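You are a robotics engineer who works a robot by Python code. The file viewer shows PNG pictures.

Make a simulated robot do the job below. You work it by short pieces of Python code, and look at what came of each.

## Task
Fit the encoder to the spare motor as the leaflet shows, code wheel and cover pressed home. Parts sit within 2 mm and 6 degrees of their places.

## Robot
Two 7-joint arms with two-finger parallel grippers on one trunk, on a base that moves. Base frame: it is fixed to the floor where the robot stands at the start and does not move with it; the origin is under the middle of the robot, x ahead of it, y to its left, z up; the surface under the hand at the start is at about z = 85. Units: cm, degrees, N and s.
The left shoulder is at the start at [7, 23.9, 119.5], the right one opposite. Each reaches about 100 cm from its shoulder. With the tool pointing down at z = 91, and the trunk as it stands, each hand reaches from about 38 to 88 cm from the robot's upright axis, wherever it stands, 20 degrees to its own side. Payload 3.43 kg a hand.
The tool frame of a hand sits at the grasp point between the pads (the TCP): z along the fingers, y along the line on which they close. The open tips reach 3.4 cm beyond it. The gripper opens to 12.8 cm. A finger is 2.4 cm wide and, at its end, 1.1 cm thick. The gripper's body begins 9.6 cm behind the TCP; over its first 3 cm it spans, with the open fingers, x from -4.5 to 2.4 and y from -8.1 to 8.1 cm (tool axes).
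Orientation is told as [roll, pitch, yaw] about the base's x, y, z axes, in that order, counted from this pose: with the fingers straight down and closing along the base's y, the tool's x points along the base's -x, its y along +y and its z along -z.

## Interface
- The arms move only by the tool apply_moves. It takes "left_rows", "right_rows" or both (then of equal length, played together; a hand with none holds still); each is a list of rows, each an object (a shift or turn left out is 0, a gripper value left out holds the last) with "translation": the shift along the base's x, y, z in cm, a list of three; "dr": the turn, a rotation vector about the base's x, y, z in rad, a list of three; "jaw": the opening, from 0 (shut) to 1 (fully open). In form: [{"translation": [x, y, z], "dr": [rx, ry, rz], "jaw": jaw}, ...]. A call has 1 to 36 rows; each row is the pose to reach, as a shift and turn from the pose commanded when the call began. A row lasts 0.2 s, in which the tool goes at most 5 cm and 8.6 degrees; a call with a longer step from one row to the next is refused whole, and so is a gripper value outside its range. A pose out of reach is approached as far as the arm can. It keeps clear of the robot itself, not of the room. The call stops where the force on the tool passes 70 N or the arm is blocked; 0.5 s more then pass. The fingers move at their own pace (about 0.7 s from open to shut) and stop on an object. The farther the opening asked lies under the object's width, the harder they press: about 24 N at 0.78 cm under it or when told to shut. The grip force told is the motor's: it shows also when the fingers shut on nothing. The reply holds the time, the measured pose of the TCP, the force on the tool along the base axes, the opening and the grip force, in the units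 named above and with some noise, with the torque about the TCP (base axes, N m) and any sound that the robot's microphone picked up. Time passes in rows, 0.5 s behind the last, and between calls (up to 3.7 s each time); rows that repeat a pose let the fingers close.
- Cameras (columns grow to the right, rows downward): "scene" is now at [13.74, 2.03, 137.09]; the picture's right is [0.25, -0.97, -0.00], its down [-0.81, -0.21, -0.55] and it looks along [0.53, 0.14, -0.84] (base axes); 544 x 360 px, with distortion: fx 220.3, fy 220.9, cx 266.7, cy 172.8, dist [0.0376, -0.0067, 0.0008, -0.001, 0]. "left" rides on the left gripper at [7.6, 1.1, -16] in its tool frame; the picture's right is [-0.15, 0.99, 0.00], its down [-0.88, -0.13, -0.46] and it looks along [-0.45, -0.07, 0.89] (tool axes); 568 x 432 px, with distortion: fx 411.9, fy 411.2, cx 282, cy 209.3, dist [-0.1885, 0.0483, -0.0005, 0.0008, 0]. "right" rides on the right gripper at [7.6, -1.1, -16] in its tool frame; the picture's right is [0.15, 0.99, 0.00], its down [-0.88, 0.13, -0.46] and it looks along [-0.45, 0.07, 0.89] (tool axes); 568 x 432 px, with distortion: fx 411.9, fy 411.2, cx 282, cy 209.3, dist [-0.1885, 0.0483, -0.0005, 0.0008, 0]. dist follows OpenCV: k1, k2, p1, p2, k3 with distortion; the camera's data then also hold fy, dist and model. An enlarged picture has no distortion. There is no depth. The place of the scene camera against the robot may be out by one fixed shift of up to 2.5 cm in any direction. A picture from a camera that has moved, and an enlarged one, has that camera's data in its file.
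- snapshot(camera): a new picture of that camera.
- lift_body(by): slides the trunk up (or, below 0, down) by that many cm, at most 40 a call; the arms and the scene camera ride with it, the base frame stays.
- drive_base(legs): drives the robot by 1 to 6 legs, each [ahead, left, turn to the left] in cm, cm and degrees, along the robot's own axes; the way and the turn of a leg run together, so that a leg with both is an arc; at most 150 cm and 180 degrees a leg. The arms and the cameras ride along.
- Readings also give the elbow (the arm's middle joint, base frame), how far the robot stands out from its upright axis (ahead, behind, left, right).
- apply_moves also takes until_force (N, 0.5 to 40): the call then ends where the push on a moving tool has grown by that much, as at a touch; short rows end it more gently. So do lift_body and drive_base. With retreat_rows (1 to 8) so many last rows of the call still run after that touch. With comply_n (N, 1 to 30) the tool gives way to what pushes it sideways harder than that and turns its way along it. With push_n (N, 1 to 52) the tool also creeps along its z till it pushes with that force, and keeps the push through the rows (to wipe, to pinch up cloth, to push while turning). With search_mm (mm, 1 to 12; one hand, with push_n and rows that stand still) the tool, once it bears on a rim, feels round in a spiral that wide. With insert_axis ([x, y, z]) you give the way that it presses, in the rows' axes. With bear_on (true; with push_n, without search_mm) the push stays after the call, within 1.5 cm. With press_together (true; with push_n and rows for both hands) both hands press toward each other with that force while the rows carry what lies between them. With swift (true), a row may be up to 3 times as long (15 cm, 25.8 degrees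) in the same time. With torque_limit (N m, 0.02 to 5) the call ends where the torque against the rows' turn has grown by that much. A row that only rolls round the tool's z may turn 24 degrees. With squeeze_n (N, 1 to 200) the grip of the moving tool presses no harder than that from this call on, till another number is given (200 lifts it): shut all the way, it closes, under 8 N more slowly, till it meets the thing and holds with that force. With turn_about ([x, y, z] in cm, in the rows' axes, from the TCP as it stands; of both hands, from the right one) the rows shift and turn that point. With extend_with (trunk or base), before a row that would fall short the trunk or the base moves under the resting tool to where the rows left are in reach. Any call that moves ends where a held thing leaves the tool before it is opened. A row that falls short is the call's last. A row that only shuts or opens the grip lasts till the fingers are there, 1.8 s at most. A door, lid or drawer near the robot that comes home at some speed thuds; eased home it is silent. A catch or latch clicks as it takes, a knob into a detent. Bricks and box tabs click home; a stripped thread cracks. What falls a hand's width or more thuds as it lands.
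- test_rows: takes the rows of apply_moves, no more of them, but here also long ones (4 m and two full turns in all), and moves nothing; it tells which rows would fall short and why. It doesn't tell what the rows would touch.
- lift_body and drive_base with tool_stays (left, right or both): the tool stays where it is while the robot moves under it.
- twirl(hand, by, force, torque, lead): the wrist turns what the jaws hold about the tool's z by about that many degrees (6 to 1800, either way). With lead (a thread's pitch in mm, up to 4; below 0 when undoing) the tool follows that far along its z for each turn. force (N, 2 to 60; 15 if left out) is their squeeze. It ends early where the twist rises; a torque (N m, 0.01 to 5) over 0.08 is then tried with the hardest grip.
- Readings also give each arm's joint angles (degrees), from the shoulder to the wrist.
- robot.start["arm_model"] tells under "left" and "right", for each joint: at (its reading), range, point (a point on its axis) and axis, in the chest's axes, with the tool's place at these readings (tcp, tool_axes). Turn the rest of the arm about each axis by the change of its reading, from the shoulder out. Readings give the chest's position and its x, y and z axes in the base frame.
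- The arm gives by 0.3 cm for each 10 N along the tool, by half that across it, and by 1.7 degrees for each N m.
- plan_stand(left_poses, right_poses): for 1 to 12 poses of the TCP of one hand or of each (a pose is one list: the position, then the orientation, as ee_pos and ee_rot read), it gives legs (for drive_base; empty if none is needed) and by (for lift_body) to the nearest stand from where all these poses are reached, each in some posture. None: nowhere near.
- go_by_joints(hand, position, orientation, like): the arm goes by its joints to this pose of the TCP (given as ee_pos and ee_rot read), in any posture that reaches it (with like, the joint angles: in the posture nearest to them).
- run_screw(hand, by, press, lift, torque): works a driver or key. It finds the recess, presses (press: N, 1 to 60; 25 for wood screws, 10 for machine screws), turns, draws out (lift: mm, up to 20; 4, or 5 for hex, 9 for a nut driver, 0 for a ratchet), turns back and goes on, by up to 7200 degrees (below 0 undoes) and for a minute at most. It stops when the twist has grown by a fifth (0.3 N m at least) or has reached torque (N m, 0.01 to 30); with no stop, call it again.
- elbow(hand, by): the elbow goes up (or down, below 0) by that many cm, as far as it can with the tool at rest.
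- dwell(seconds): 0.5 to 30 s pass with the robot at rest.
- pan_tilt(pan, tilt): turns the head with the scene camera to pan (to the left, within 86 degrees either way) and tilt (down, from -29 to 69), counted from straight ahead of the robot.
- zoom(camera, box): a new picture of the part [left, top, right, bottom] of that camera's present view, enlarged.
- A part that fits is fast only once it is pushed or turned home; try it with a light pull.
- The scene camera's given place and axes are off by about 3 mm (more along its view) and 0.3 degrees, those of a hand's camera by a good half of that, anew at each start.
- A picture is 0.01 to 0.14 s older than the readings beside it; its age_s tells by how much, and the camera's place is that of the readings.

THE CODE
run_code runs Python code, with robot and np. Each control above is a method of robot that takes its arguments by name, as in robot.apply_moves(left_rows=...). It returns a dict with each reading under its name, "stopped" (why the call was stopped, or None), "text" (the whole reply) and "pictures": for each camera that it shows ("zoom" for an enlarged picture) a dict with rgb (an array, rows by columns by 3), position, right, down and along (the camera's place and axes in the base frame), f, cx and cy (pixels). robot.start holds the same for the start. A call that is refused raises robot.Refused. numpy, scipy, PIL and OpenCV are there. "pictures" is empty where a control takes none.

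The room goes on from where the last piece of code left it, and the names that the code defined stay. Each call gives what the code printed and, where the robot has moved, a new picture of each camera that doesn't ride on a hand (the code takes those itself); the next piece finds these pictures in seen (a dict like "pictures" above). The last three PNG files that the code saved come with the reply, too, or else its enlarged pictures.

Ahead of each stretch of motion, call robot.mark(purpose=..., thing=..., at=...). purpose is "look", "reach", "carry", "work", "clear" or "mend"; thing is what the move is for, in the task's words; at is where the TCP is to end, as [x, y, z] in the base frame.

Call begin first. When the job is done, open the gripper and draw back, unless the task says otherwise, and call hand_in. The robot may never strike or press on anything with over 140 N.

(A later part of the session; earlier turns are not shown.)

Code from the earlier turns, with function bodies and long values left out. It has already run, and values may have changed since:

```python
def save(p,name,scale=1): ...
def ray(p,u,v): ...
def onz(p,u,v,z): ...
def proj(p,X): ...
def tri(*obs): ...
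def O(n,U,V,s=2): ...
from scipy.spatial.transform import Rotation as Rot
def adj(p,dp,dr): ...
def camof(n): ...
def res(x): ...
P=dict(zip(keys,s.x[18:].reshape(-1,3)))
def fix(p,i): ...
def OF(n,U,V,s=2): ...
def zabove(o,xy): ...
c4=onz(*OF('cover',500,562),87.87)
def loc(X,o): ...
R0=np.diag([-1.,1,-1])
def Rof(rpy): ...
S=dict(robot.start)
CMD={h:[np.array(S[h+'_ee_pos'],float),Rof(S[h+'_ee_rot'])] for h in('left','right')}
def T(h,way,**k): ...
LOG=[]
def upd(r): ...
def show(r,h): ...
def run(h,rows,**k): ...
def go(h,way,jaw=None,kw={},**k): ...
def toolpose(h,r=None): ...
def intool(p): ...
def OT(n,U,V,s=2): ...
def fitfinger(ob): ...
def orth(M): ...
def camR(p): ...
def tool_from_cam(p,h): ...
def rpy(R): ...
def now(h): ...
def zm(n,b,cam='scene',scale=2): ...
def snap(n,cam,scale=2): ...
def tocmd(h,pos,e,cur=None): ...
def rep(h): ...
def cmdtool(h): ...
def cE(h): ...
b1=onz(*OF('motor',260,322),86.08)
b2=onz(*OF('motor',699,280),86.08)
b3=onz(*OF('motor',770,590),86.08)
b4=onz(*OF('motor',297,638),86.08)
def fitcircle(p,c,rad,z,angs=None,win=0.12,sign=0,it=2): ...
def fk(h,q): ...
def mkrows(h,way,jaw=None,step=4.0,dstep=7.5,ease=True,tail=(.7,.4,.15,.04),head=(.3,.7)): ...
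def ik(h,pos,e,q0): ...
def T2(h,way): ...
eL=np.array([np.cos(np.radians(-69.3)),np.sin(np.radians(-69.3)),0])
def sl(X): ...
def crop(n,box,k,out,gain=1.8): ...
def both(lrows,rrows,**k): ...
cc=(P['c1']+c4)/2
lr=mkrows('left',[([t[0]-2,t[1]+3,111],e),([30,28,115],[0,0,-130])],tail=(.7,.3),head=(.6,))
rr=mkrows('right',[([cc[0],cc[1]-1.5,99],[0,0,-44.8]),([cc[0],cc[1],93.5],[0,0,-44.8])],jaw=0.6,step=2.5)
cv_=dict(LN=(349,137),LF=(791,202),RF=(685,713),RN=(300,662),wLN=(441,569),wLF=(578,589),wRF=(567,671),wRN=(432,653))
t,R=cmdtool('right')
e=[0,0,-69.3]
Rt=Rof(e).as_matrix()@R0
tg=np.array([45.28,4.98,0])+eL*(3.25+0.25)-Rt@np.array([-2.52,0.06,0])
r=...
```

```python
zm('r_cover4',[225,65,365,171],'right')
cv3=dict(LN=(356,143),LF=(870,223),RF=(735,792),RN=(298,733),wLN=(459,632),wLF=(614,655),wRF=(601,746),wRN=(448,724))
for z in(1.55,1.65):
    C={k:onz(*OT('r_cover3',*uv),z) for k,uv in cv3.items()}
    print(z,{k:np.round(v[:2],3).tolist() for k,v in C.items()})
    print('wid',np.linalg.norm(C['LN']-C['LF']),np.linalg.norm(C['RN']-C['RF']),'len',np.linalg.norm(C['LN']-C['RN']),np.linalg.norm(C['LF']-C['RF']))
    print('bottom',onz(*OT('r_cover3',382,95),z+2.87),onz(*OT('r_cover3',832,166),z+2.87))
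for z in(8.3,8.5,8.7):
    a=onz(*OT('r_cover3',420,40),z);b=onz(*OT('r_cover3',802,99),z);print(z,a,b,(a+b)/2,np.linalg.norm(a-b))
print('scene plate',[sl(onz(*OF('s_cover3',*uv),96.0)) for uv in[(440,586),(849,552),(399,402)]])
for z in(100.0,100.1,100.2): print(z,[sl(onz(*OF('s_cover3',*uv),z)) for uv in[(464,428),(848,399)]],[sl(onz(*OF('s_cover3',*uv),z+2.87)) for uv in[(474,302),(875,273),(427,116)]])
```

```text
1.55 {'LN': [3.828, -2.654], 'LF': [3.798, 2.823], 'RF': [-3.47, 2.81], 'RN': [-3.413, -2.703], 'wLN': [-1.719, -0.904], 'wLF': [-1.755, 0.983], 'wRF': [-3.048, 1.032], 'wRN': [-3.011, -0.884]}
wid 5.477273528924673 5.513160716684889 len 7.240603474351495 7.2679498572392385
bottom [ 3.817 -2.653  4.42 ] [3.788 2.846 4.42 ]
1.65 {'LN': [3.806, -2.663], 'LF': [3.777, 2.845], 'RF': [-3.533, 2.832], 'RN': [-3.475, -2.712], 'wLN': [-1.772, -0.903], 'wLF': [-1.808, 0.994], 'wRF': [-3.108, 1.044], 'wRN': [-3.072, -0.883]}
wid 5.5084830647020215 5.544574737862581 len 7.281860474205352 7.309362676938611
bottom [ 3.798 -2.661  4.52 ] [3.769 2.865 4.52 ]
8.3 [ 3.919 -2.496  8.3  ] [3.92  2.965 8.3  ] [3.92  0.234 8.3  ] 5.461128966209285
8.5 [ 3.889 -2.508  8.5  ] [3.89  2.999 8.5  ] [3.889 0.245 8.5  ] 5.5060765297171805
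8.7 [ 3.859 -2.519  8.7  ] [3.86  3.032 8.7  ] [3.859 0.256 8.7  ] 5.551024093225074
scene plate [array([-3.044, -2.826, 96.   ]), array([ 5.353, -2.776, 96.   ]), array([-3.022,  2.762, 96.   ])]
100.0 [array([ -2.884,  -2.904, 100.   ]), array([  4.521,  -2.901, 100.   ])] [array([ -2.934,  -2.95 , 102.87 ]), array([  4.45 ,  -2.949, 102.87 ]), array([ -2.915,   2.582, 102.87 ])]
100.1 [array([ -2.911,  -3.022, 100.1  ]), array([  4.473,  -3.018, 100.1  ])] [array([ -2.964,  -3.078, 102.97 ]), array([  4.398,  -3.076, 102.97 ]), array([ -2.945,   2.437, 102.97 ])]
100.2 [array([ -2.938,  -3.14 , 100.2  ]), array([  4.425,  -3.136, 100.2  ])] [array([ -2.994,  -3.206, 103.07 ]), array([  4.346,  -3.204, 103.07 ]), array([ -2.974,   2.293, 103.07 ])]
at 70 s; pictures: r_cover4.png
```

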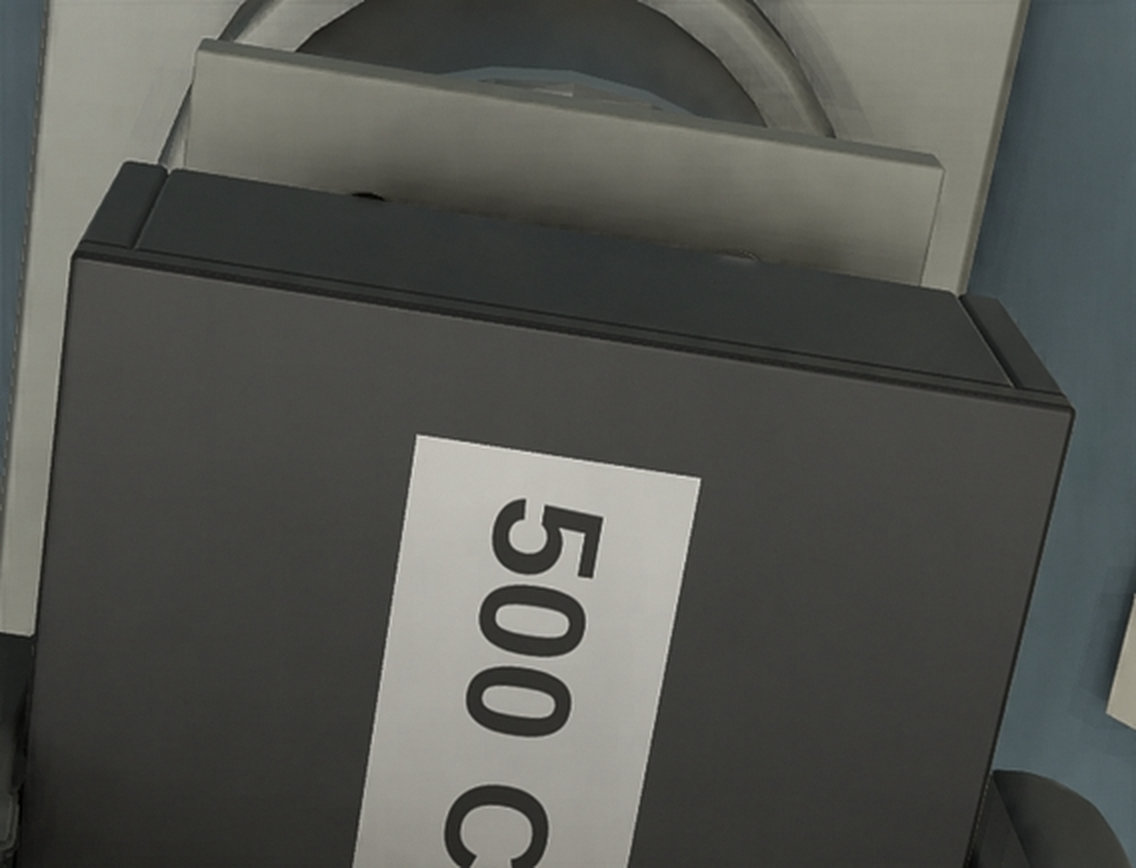

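```python
t,R=cmdtool('right')
d=R@np.array([-0.04,0.14,0])
zs=[-0.05,-0.2,-0.45,-0.8,-1.25,-1.7,-2.1,-2.45,-2.7,-2.82,-2.85]
dr=[0,0,float(np.radians(0.25))]
rows=[{'translation':[float(d[0]),float(d[1]),z],'dr':dr} for z in zs]
base=CMD['right'][0].copy(); rb=Rot.from_rotvec(dr)*CMD['right'][1]
r=run('right',rows,until_force=3)
t1,_=rep('right')
if r['stopped']: CMD['right']=[np.array([base[0]+d[0],base[1]+d[1],(t1[2]+r['right_ee_pos'][2])/2]),rb]
zm('r_cover5',[225,65,365,171],'right'); zm('r_cover6',[225,190,330,270],'right'); zm('s_cover5',[250,72,335,128])
```

```text
t 72.3 stopped stopped in row 11 (right hand): the force on the tool changed by as much as was asked; the commanded pose now lies on the row's line, as far along as the tool got | right [45.63, 4.07, 101.78] [0.0, -0.1, -69.2] F [-0.6, -0.5, 0.4] T [-0.01, -0.02, -0.02] gap 5.52 grip 23.6 J [96.1, 10.0, -88.1, 87.0, -84.3, 93.2, -33.5]
   right joints allow a turn about the tool's z of: [210.0, -130.0] | stopped in row 11 (right hand): the force on the tool changed by as much as was asked; the commanded pose now lies on the row's line, as far along as the tool got
now right [ 45.607   4.091 101.947] [ -0.047   0.095 -69.272] cmd [ 45.63   4.07 101.78] [  0.   -0.1 -69.2]
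at 72 s; pictures: scene, r_cover5.png, r_cover6.png, s_cover5.png
```

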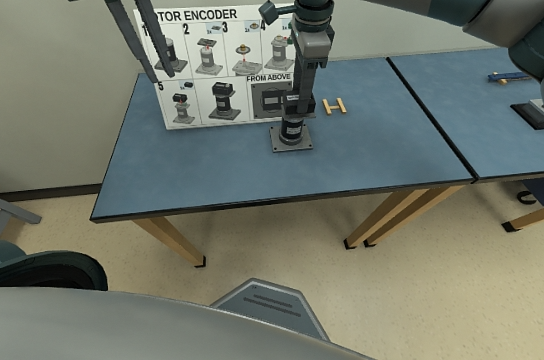

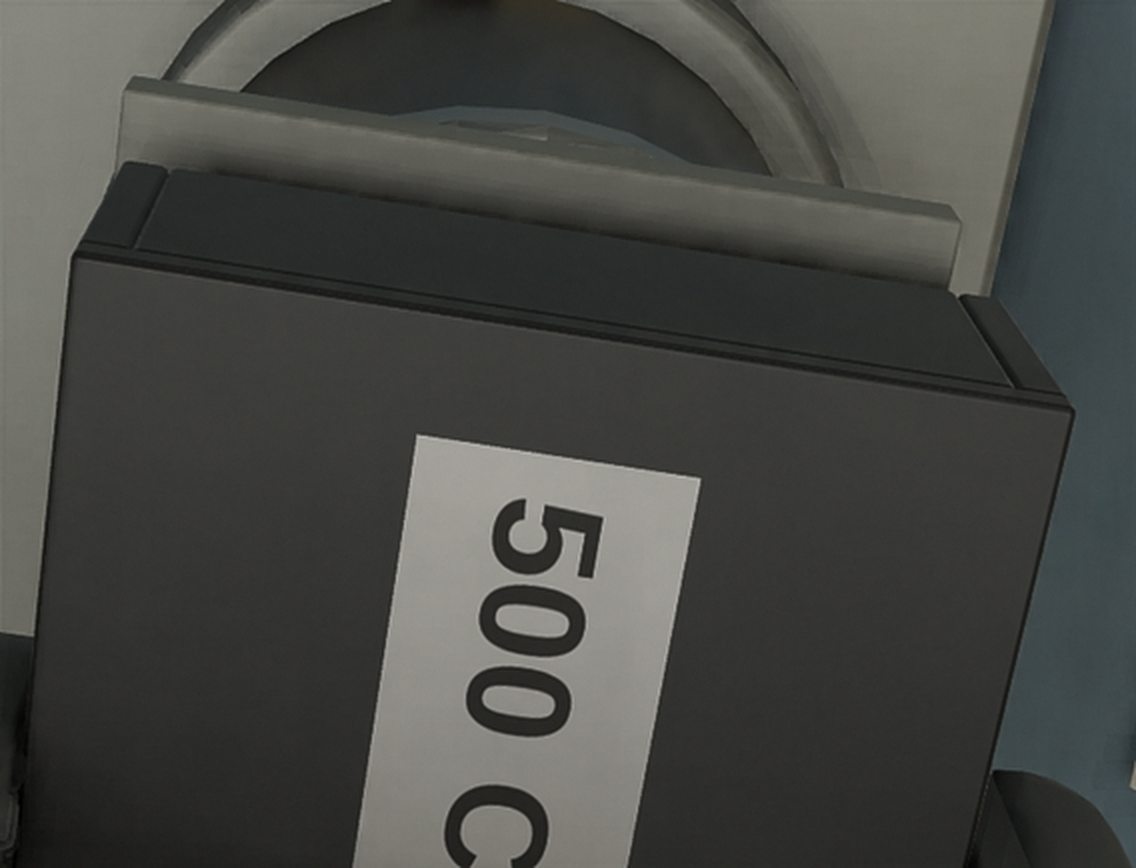

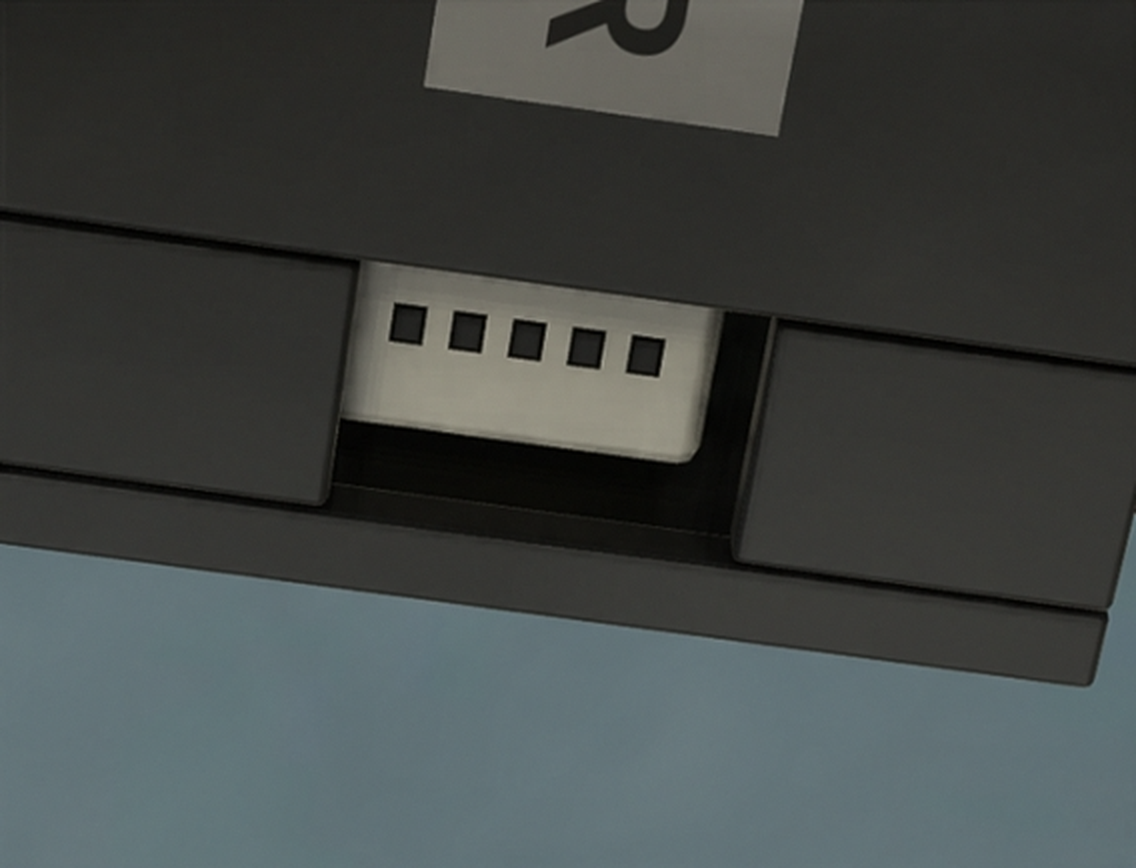

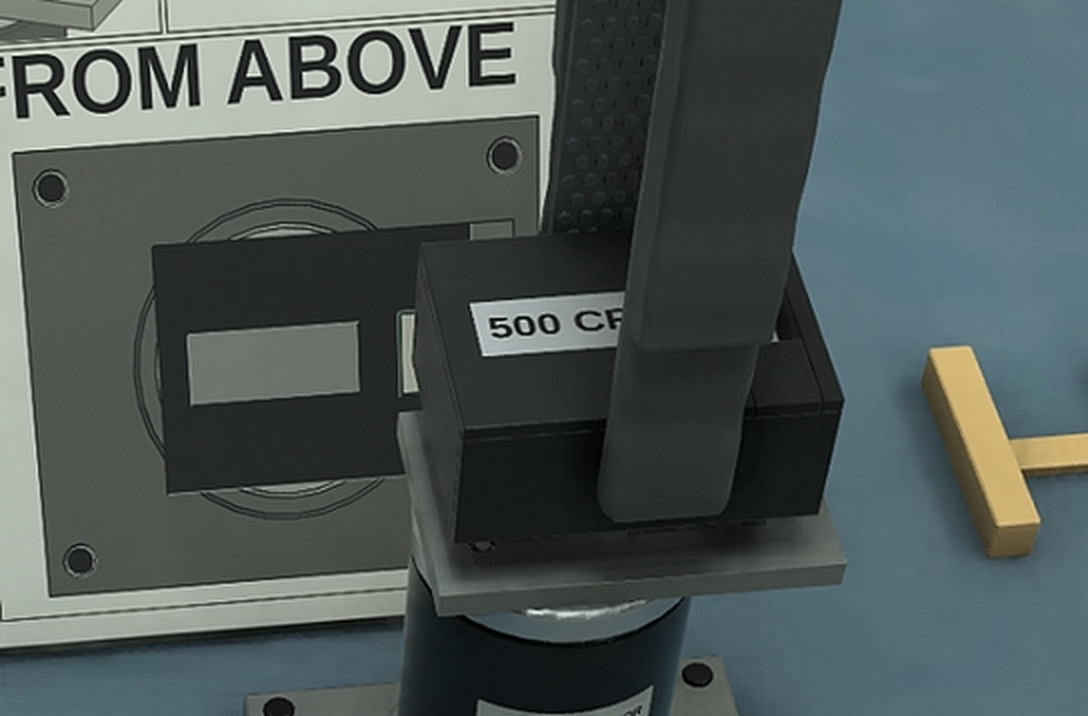

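```python
W_={k:onz(*OT('r_cover6',*uv),1.62) for k,uv in dict(LN=(360,260),LF=(772,316),RF=(731,564),RN=(329,511)).items()};print(W_)
wc=sum(W_.values())/4;print('window',wc)
for z in(1.8,1.9,2.0,2.1):
    a=onz(*OT('r_cover6',407.5,323.5),z);b=onz(*OT('r_cover6',645,356.5),z);print(z,(a+b)/2-wc,b-a,'back',onz(*OT('r_cover6',520,443),z),'far',onz(*OT('r_cover6',712,390),z))
for z in(5.7,5.8,5.9,6.0):
    a=onz(*OT('r_cover5',123,92),z);b=onz(*OT('r_cover5',961,222),z);print(z,a,b,(a+b)/2,np.linalg.norm(a-b))
print(onz(*OT('r_cover5',122,160),4.49),onz(*OT('r_cover5',1001,298),4.49))
print('lid thickness',[onz(*OT('r_cover6',530,510),z)[0] for z in(1.8,1.9,2.0)])
```

```text
{'LN': array([-1.754, -0.897,  1.62 ]), 'LF': array([-1.765,  0.986,  1.62 ]), 'RF': array([-3.093,  1.011,  1.62 ]), 'RN': array([-3.083, -0.881,  1.62 ])}
window [-2.424  0.055  1.62 ]
1.8 [ 0.274 -0.143  0.18 ] [-0.011  1.103  0.   ] back [-2.696 -0.043  1.8  ] far [-2.285  0.796  1.8  ]
1.9 [ 0.219 -0.137  0.28 ] [-0.011  1.109  0.   ] back [-2.753 -0.037  1.9  ] far [-2.34   0.807  1.9  ]
2.0 [ 0.164 -0.132  0.38 ] [-0.011  1.116  0.   ] back [-2.811 -0.031  2.   ] far [-2.396  0.818  2.   ]
2.1 [ 0.109 -0.126  0.48 ] [-0.011  1.122  0.   ] back [-2.869 -0.025  2.1  ] far [-2.451  0.828  2.1  ]
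5.7 [ 3.999 -2.791  5.7  ] [3.991 2.729 5.7  ] [ 3.995 -0.031  5.7  ] 5.519553971364119
5.8 [ 3.982 -2.799  5.8  ] [3.974 2.746 5.8  ] [ 3.978 -0.026  5.8  ] 5.5449897039510505
5.9 [ 3.966 -2.806  5.9  ] [3.958 2.764 5.9  ] [ 3.962 -0.021  5.9  ] 5.570425436537982
6.0 [ 3.949 -2.814  6.   ] [3.941 2.782 6.   ] [ 3.945 -0.016  6.   ] 5.595861169124914
[ 3.799 -2.663  4.49 ] [3.774 2.863 4.49 ]
lid thickness [np.float64(-3.0480536971602827), np.float64(-3.107874223548823), np.float64(-3.1676947499373664)]
at 72 s; pictures: none, as the robot has not moved
```

```python
t,R=cmdtool('right')
d=R@np.array([0.19,-0.125,0])
zs=[0.08,0.08,0.0,-0.12,-0.28,-0.5,-0.75,-0.95,-1.12,-1.25,-1.37,-1.5]
rows=[{'translation':[float(d[0]),float(d[1]),z]} for z in zs]
base=CMD['right'][0].copy(); rb=CMD['right'][1]
r=run('right',rows,until_force=5)
t1,_=rep('right')
if r['stopped']: CMD['right']=[np.array([base[0]+d[0],base[1]+d[1],(t1[2]+r['right_ee_pos'][2])/2]),rb]
zm('r_cover7',[225,65,365,171],'right'); zm('r_cover8',[225,190,330,270],'right'); zm('s_cover7',[250,72,335,128])
```

```text
t 74.2 stopped stopped in row 7 (right hand): the force on the tool changed by as much as was asked; the commanded pose now lies on the row's line, as far along as the tool got | right [45.36, 4.19, 101.8] [0.0, -0.1, -69.2] F [0.2, 0.0, 0.3] T [-0.05, -0.04, 0.0] gap 5.52 grip 23.8 J [96.1, 10.0, -88.0, 87.3, -84.3, 93.2, -33.2]
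   right joints allow a turn about the tool's z of: [210.0, -130.0] | stopped in row 7 (right hand): the force on the tool changed by as much as was asked; the commanded pose now lies on the row's line, as far along as the tool got
now right [ 45.56    4.089 101.843] [ -0.009   0.053 -69.197] cmd [ 45.36   4.19 101.8 ] [  0.   -0.1 -69.2]
at 74 s; pictures: scene, r_cover7.png, r_cover8.png, s_cover7.png
```

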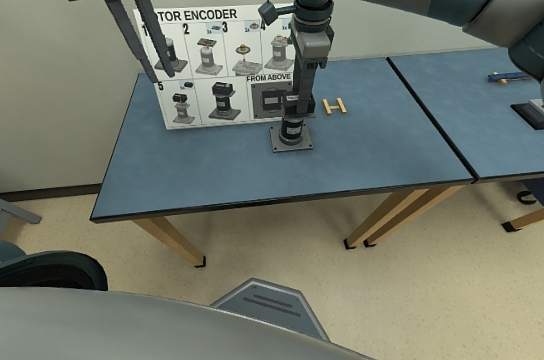

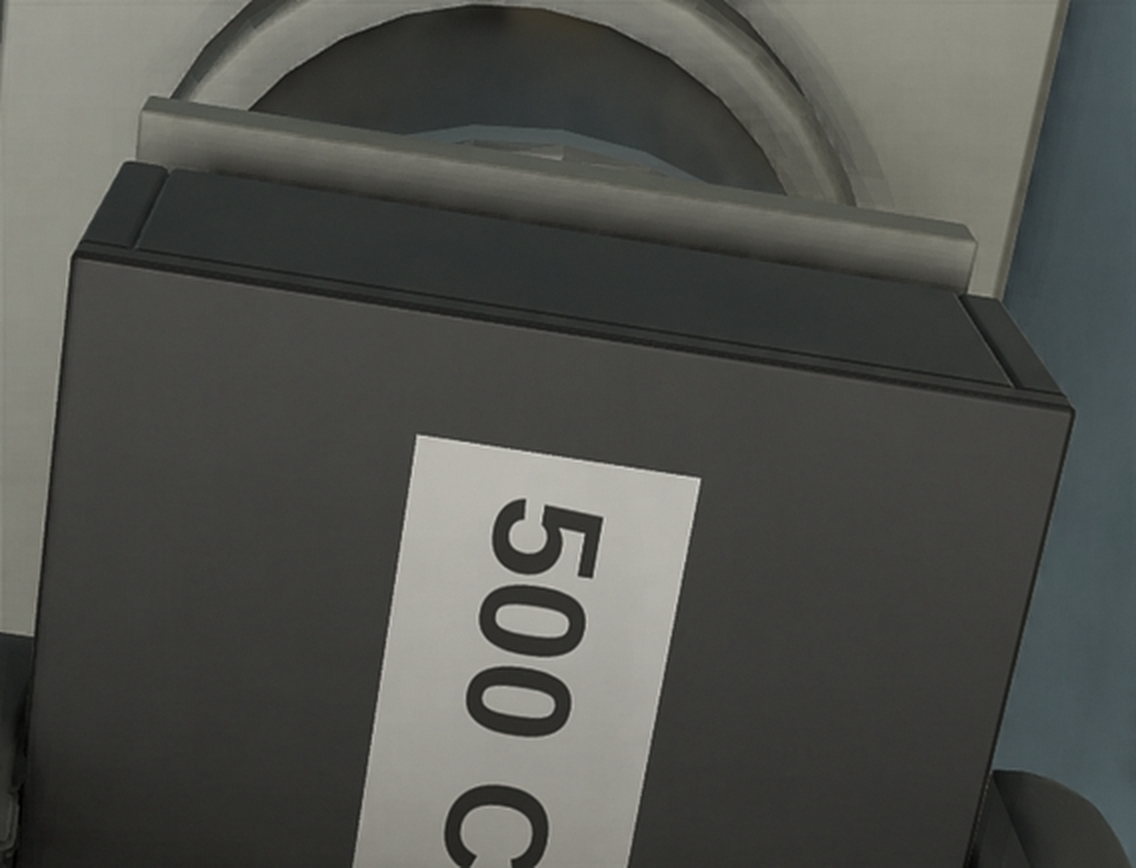

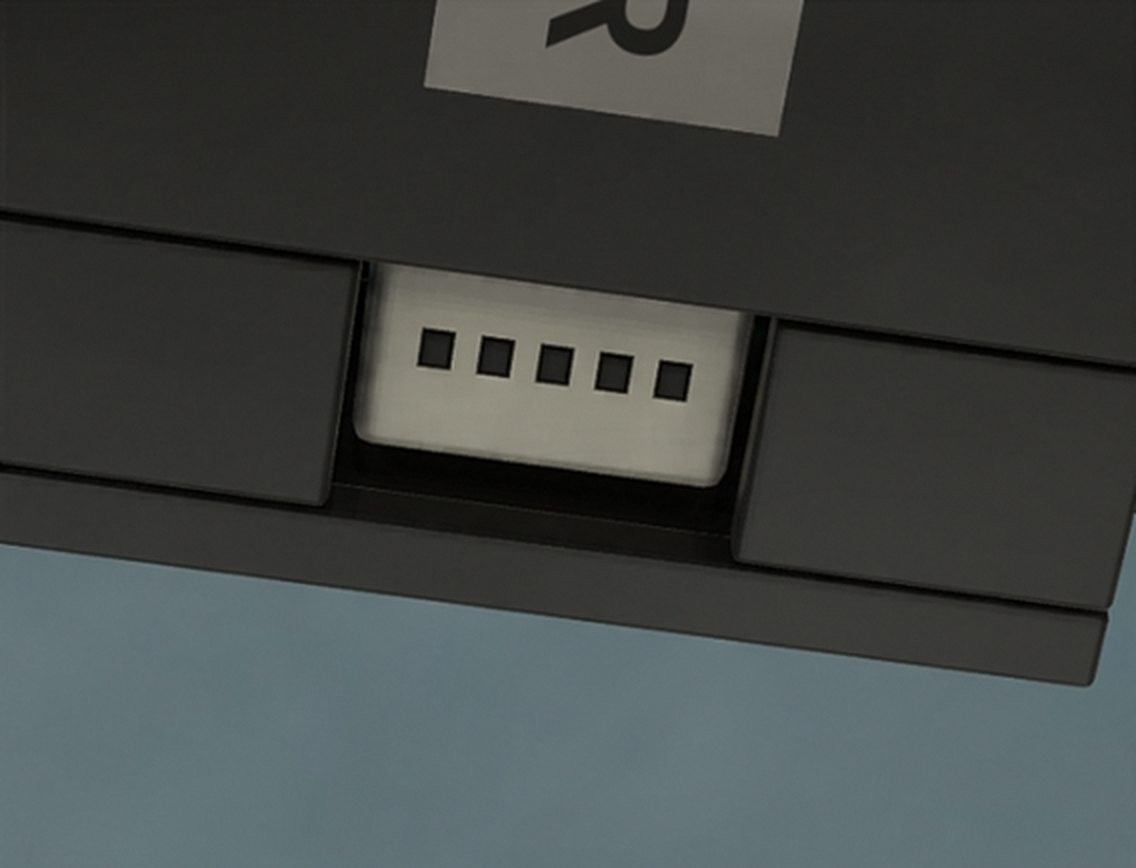

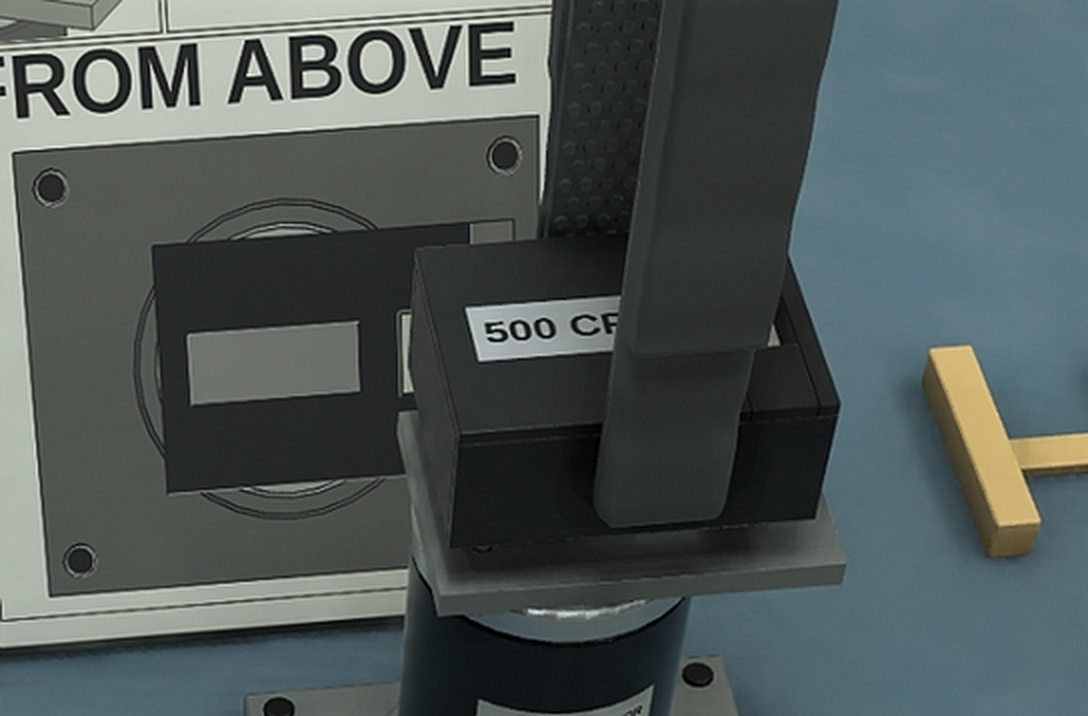

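```python
a=onz(*OT('r_cover8',436,349),1.92);b=onz(*OT('r_cover8',673,381.5),1.92);off=(a+b)/2-wc;print('plug off',off)
a=onz(*OT('r_cover7',141,112),5.75);b=onz(*OT('r_cover7',976,241),5.75);print('plate edge',(a+b)/2)
t,R=cmdtool('right')
d=R@np.array([off[0]+0.01,off[1],0])
zs=[0.08,0.08,0.0,-0.12,-0.28,-0.5,-0.75,-0.95,-1.12,-1.25,-1.37,-1.5]
rows=[{'translation':[float(d[0]),float(d[1]),z]} for z in zs]
base=CMD['right'][0].copy(); rb=CMD['right'][1]
r=run('right',rows,until_force=5)
t1,_=rep('right')
if r['stopped']: CMD['right']=[np.array([base[0]+d[0],base[1]+d[1],(t1[2]+r['right_ee_pos'][2])/2]),rb]
zm('r_cover9',[225,65,365,171],'right'); zm('r_cover10',[225,190,330,270],'right'); zm('s_cover9',[250,72,335,128])
```

```text
plug off [0.097 0.013 0.3  ]
plate edge [3.883 0.098 5.75 ]
t 77.1 stopped stopped in row 12 (right hand): the force on the tool changed by as much as was asked; the commanded pose now lies on the row's line, as far along as the tool got | right [45.32, 4.26, 100.71] [0.0, -0.1, -69.2] F [0.0, -2.1, 0.9] T [-0.1, 0.04, 0.01] gap 5.52 grip 24.1 J [95.2, 9.8, -88.6, 87.4, -85.1, 92.5, -33.0]
   right joints allow a turn about the tool's z of: [210.0, -130.0] | heard: snap | stopped in row 12 (right hand): the force on the tool changed by as much as was asked; the commanded pose now lies on the row's line, as far along as the tool got
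now right [ 45.553   4.169 100.734] [ -0.092  -0.041 -69.151] cmd [ 45.32   4.26 100.71] [  0.   -0.1 -69.2]
at 77 s; pictures: scene, r_cover9.png, r_cover10.png, s_cover9.png
```

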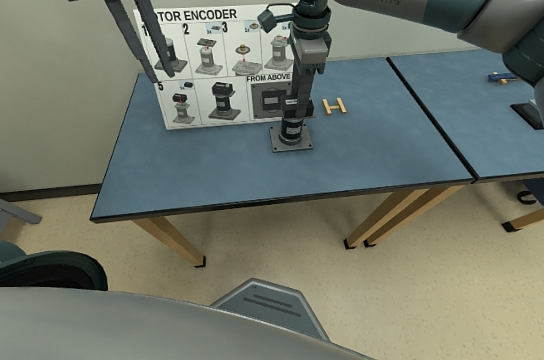

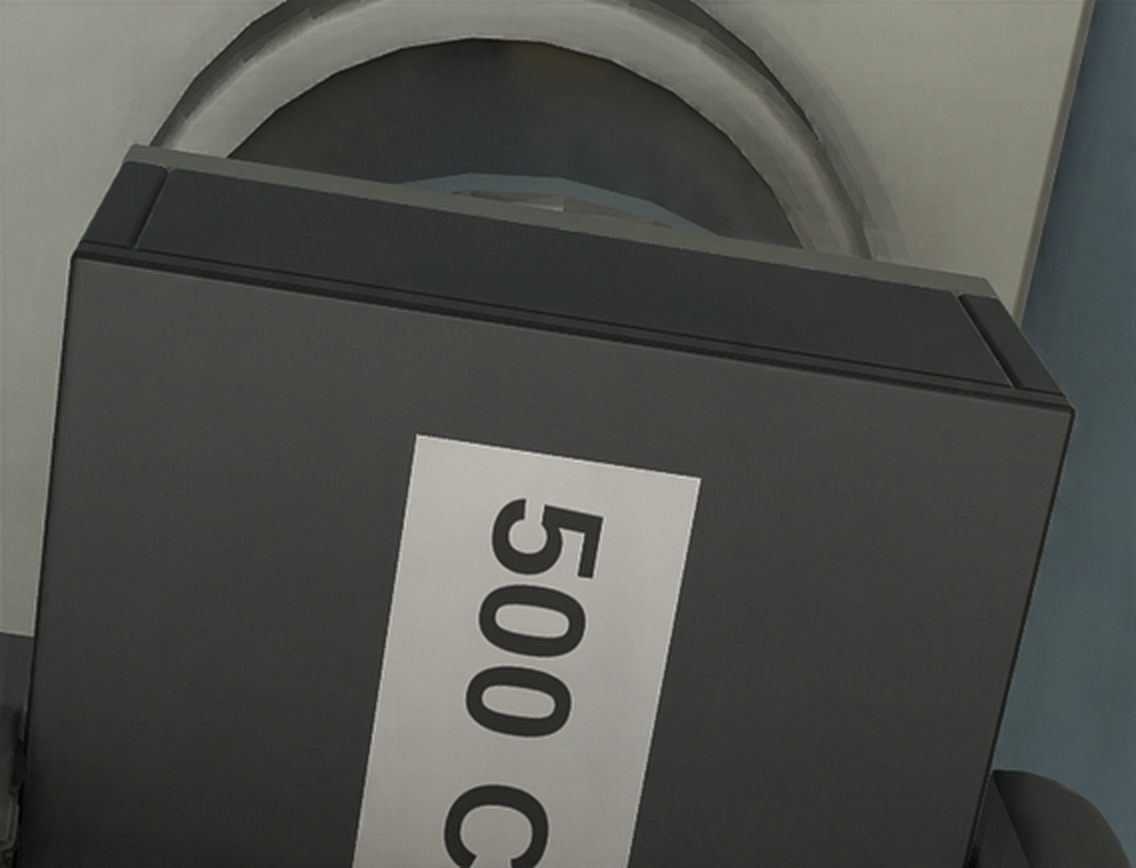

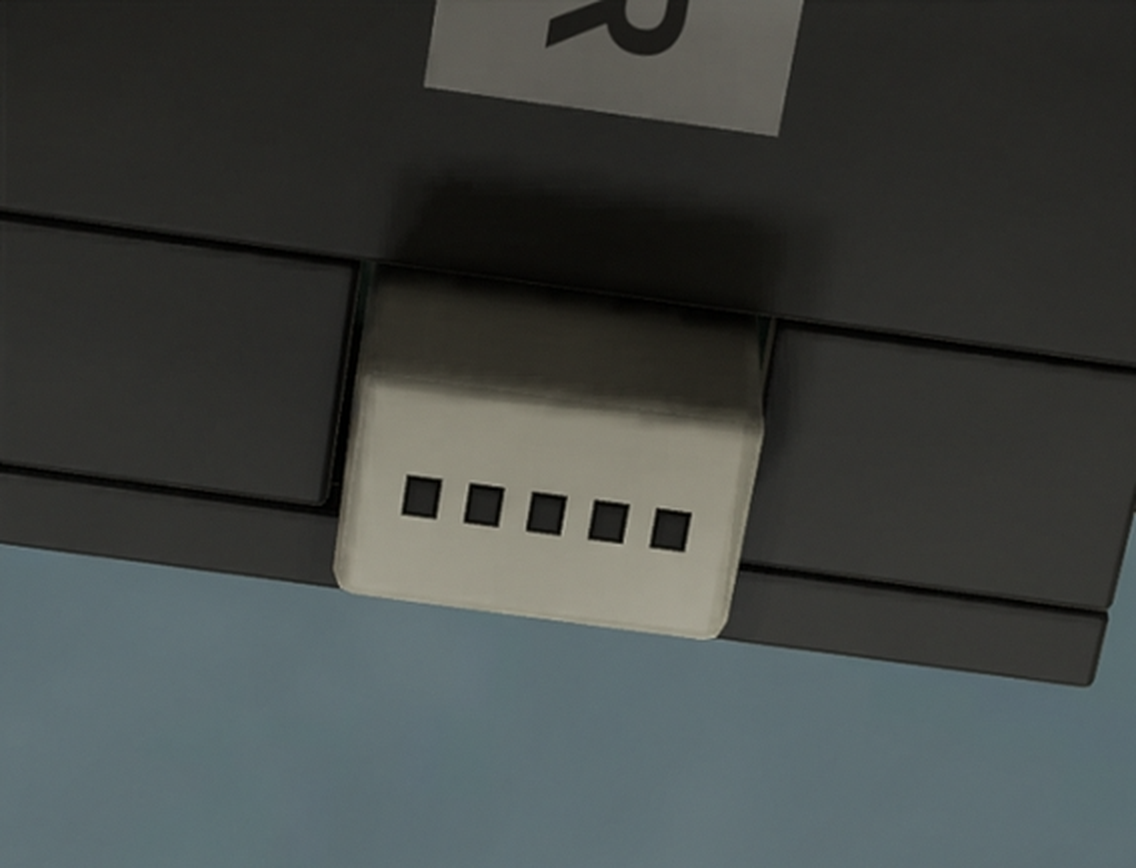

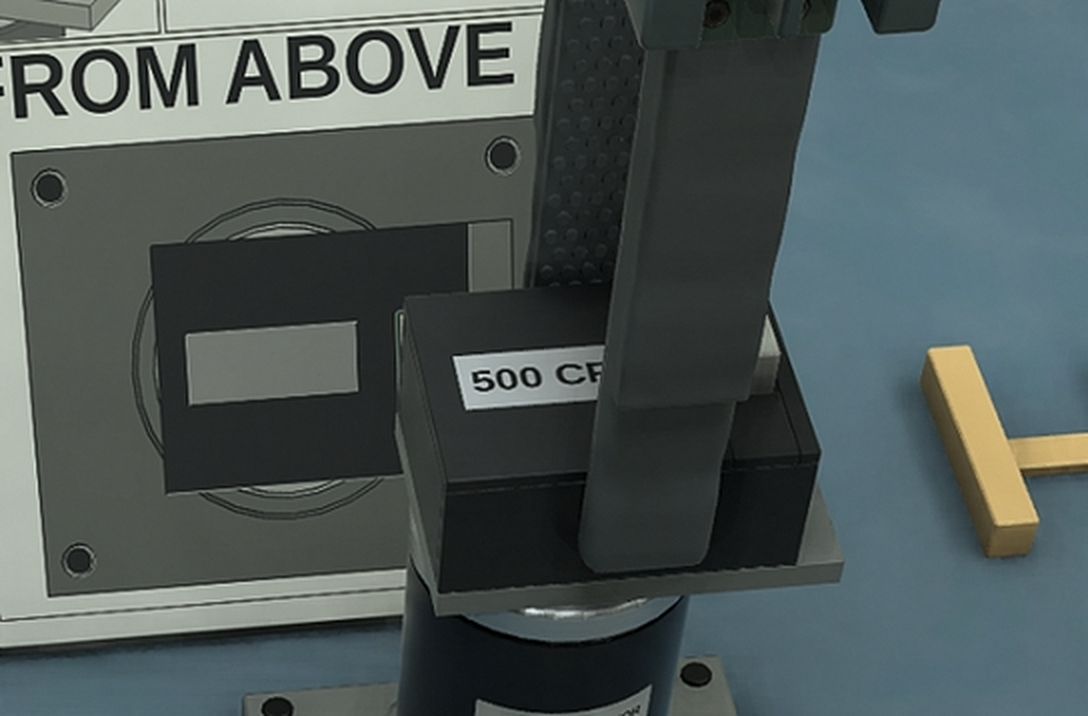

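```python
t,R=cmdtool('right')
robot.mark(purpose='work',thing='cover',at=[float(t[0]),float(t[1]),100.65])
r=run('right',[{'translation':[0,0,z]} for z in(0.1,0.2,0.24)])
zm('r_cover11',[225,65,365,171],'right'); zm('s_cover11',[250,72,335,128])
r=run('right',[{'translation':[0,0,z]} for z in(-0.2,-0.45,-0.65,-0.76)])
zm('s_cover12',[250,72,335,128])
```

```text
t 77.9 stopped None | right [45.45, 4.29, 100.82] [-0.2, -0.3, -69.2] F [-0.3, -2.8, -3.2] T [-0.13, 0.01, 0.06] gap 5.52 grip 24.0 J [95.3, 9.7, -88.6, 87.4, -85.0, 92.7, -33.0]
   right joints allow a turn about the tool's z of: [210.0, -130.0]
t 78.9 stopped None | right [45.4, 4.29, 100.69] [0.0, 0.1, -69.2] F [-1.2, -4.5, 6.6] T [-0.02, 0.12, 0.04] gap 5.52 grip 23.6 J [95.1, 9.8, -88.5, 87.2, -85.1, 92.4, -33.2]
   right joints allow a turn about the tool's z of: [230.0, -130.0]
at 79 s; pictures: scene, r_cover11.png, s_cover11.png, s_cover12.png
```

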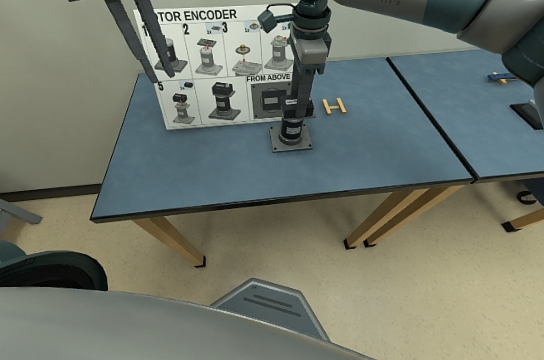

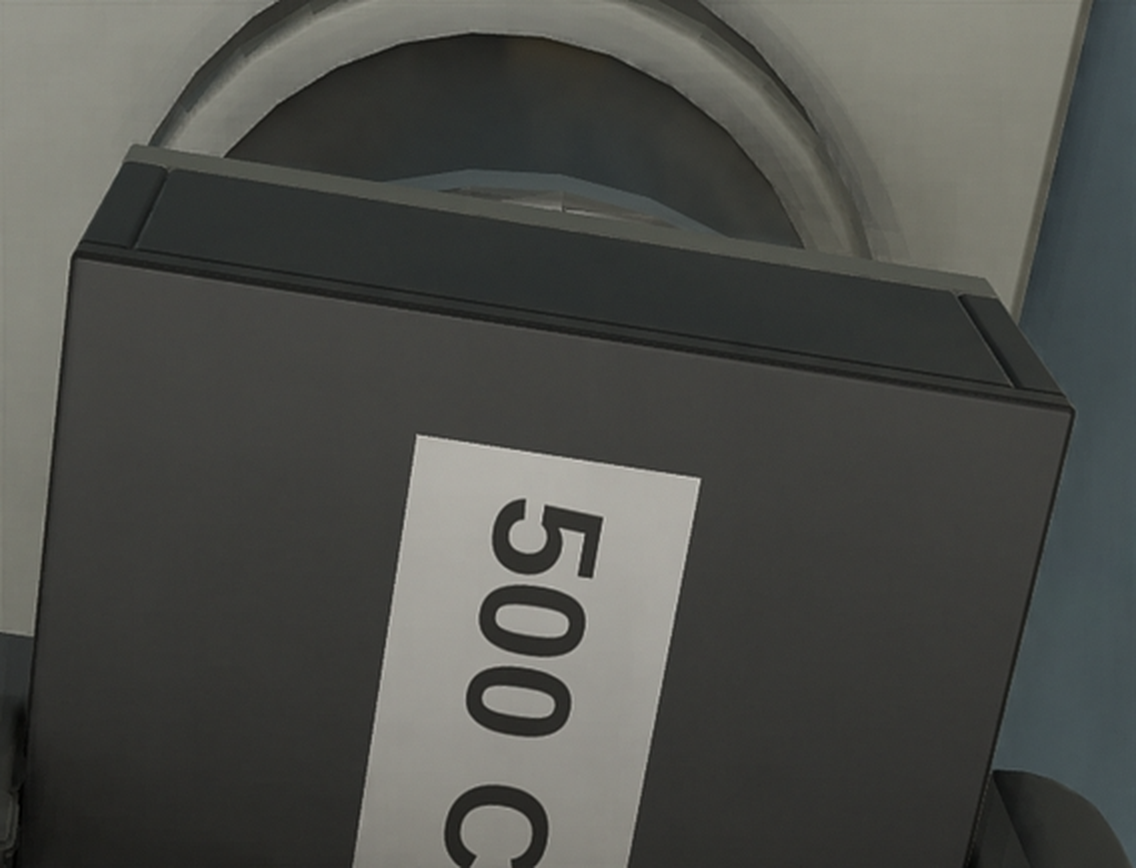

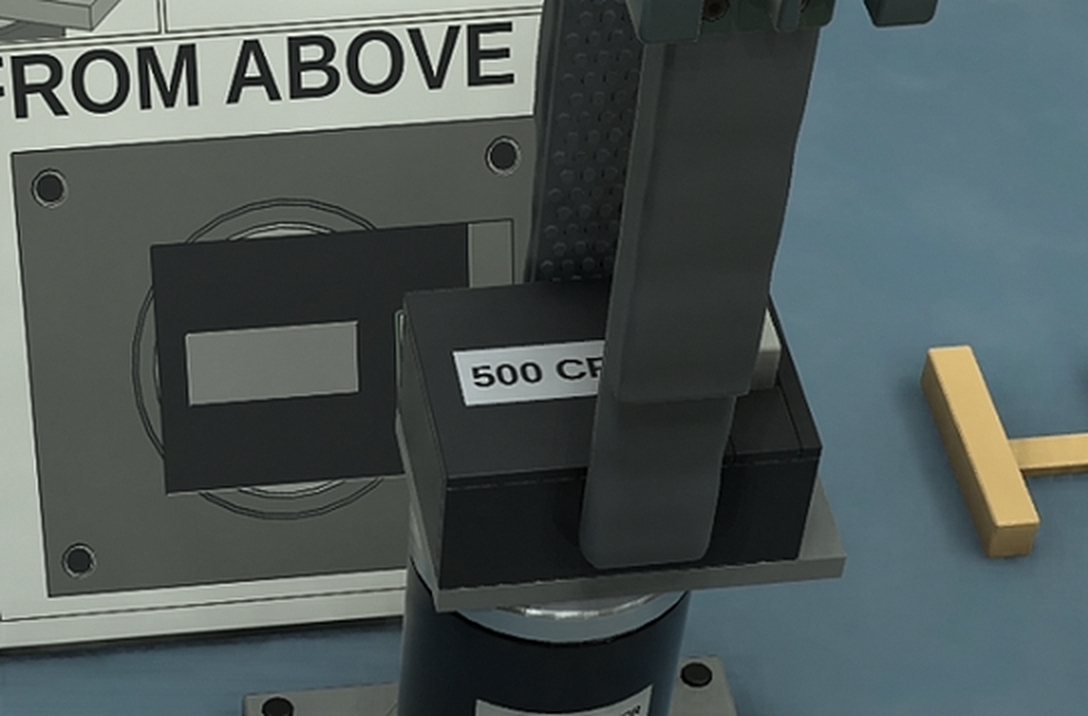

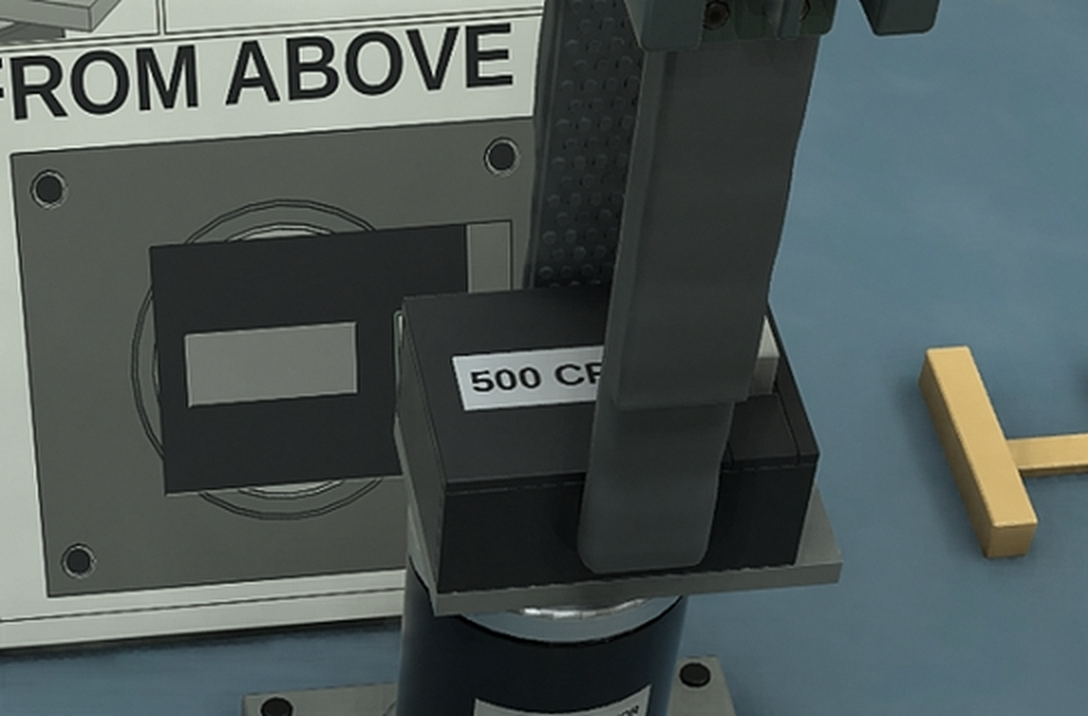

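```python
t,R=cmdtool('right')
robot.mark(purpose='clear',thing='cover',at=[38.,-18.,114.])
r=run('right',[{'translation':[0,-0.05,0.35],'jaw':0.62}])
t,R=cmdtool('right');e=cE('right')
r=go('right',[([t[0],t[1],110],e),([38,-18,114],[0,0,-55])],tail=(.7,.3))
zm('s_fin',[250,80,335,156]); snap('s_all','scene',2)
print([sl(onz(*OF('s_cover12',*uv),96.0)) for uv in[(436,594),(840,563)]])
```

```text
t 79.9 stopped None | right [45.44, 4.18, 100.53] [-0.1, 0.1, -69.2] F [0.8, -0.7, 0.2] T [0.01, 0.01, -0.02] gap 7.92 grip 0.1 J [95.1, 9.9, -88.6, 87.6, -85.1, 92.4, -33.0]
   right joints allow a turn about the tool's z of: [230.0, -130.0]
t 82.4 stopped None | right [38.0, -18.1, 113.68] [0.0, 0.1, -54.9] F [0.0, -0.2, 0.6] T [0.0, -0.03, -0.02] gap 7.92 grip 0.0 J [106.8, 39.6, -82.2, 110.8, -71.1, 102.2, -51.0]
   right joints allow a turn about the tool's z of: [250.0, -120.0]
[array([-3.026, -2.72 , 96.   ]), array([ 5.308, -2.752, 96.   ])]
at 82 s; pictures: scene, s_fin.png, s_all.png
```

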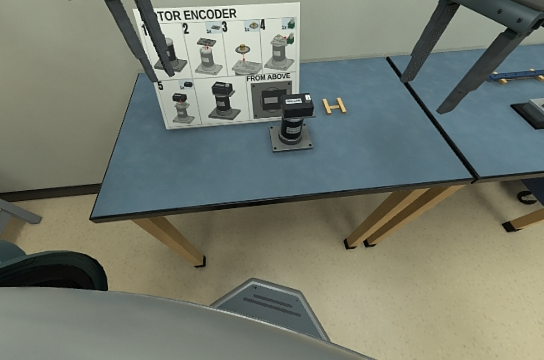

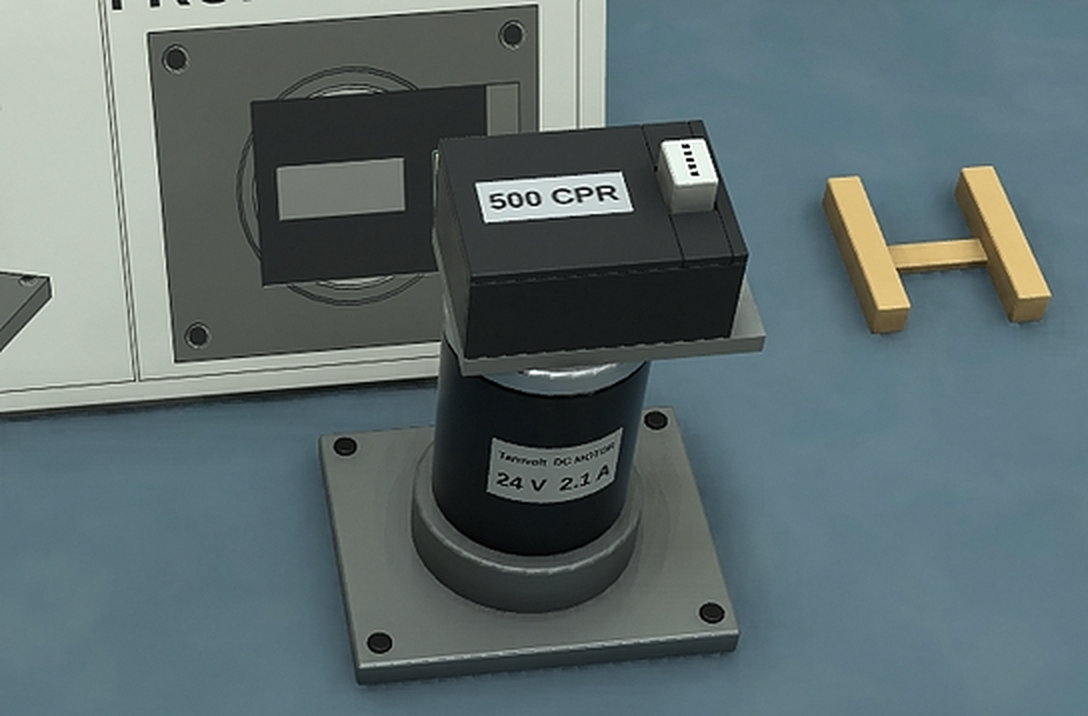

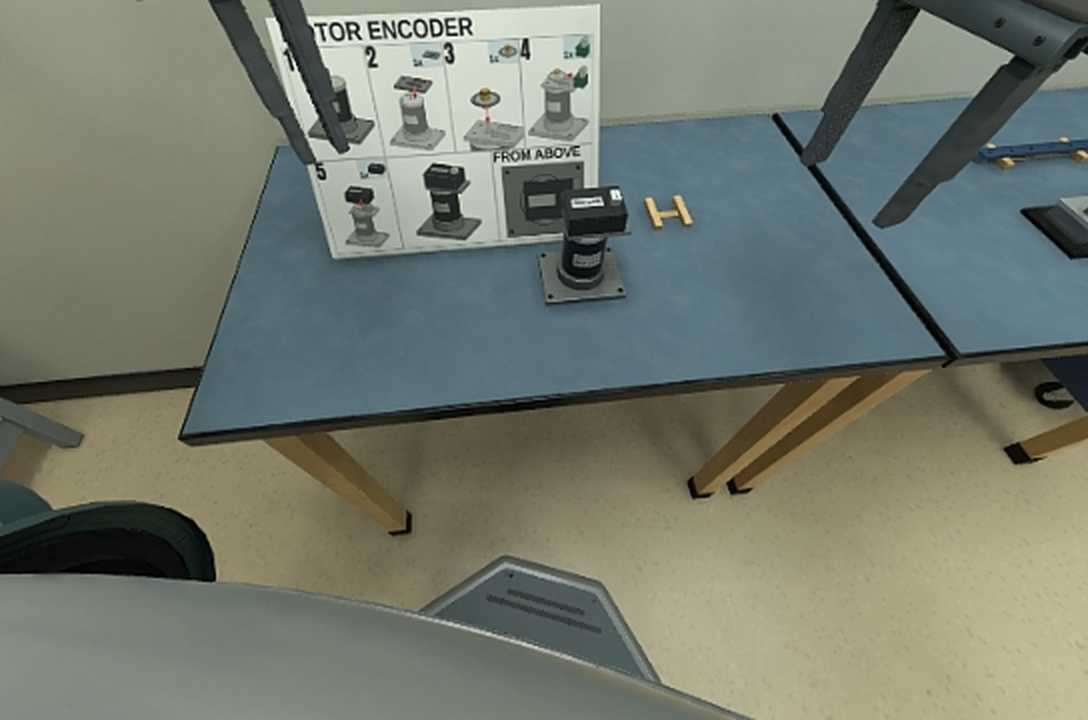

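```python
print('plate',[sl(onz(*OF('s_fin',*uv),96.0)) for uv in[(462,359),(765,336)]])
print('cover top',[sl(onz(*OF('s_fin',*uv),98.87)) for uv in[(471,275),(748,254),(703,120),(440,139)]])
print('bolts',[sl(onz(*OF('s_fin',*uv),86.08)) for uv in[(345,445),(655,419),(711,612),(379,642)]],[sl(b) for b in(b1,b2,b3,b4)])
```

```text
plate [array([-3.047, -2.686, 96.   ]), array([ 5.358, -2.728, 96.   ])]
cover top [array([-3.003, -2.663, 98.87 ]), array([ 4.362, -2.674, 98.87 ]), array([ 4.404,  2.88 , 98.87 ]), array([-2.967,  2.882, 98.87 ])]
bolts [array([-5.151,  4.265, 86.08 ]), array([ 5.232,  4.293, 86.08 ]), array([ 5.219, -4.125, 86.08 ]), array([-5.179, -4.153, 86.08 ])] [array([-5.169,  4.218, 86.08 ]), array([ 5.236,  4.239, 86.08 ]), array([ 5.222, -4.155, 86.08 ]), array([-5.171, -4.15 , 86.08 ])]
at 82 s; pictures: none, as the robot has not moved
```

Request:
hand_in()

```text
Handed in.
```

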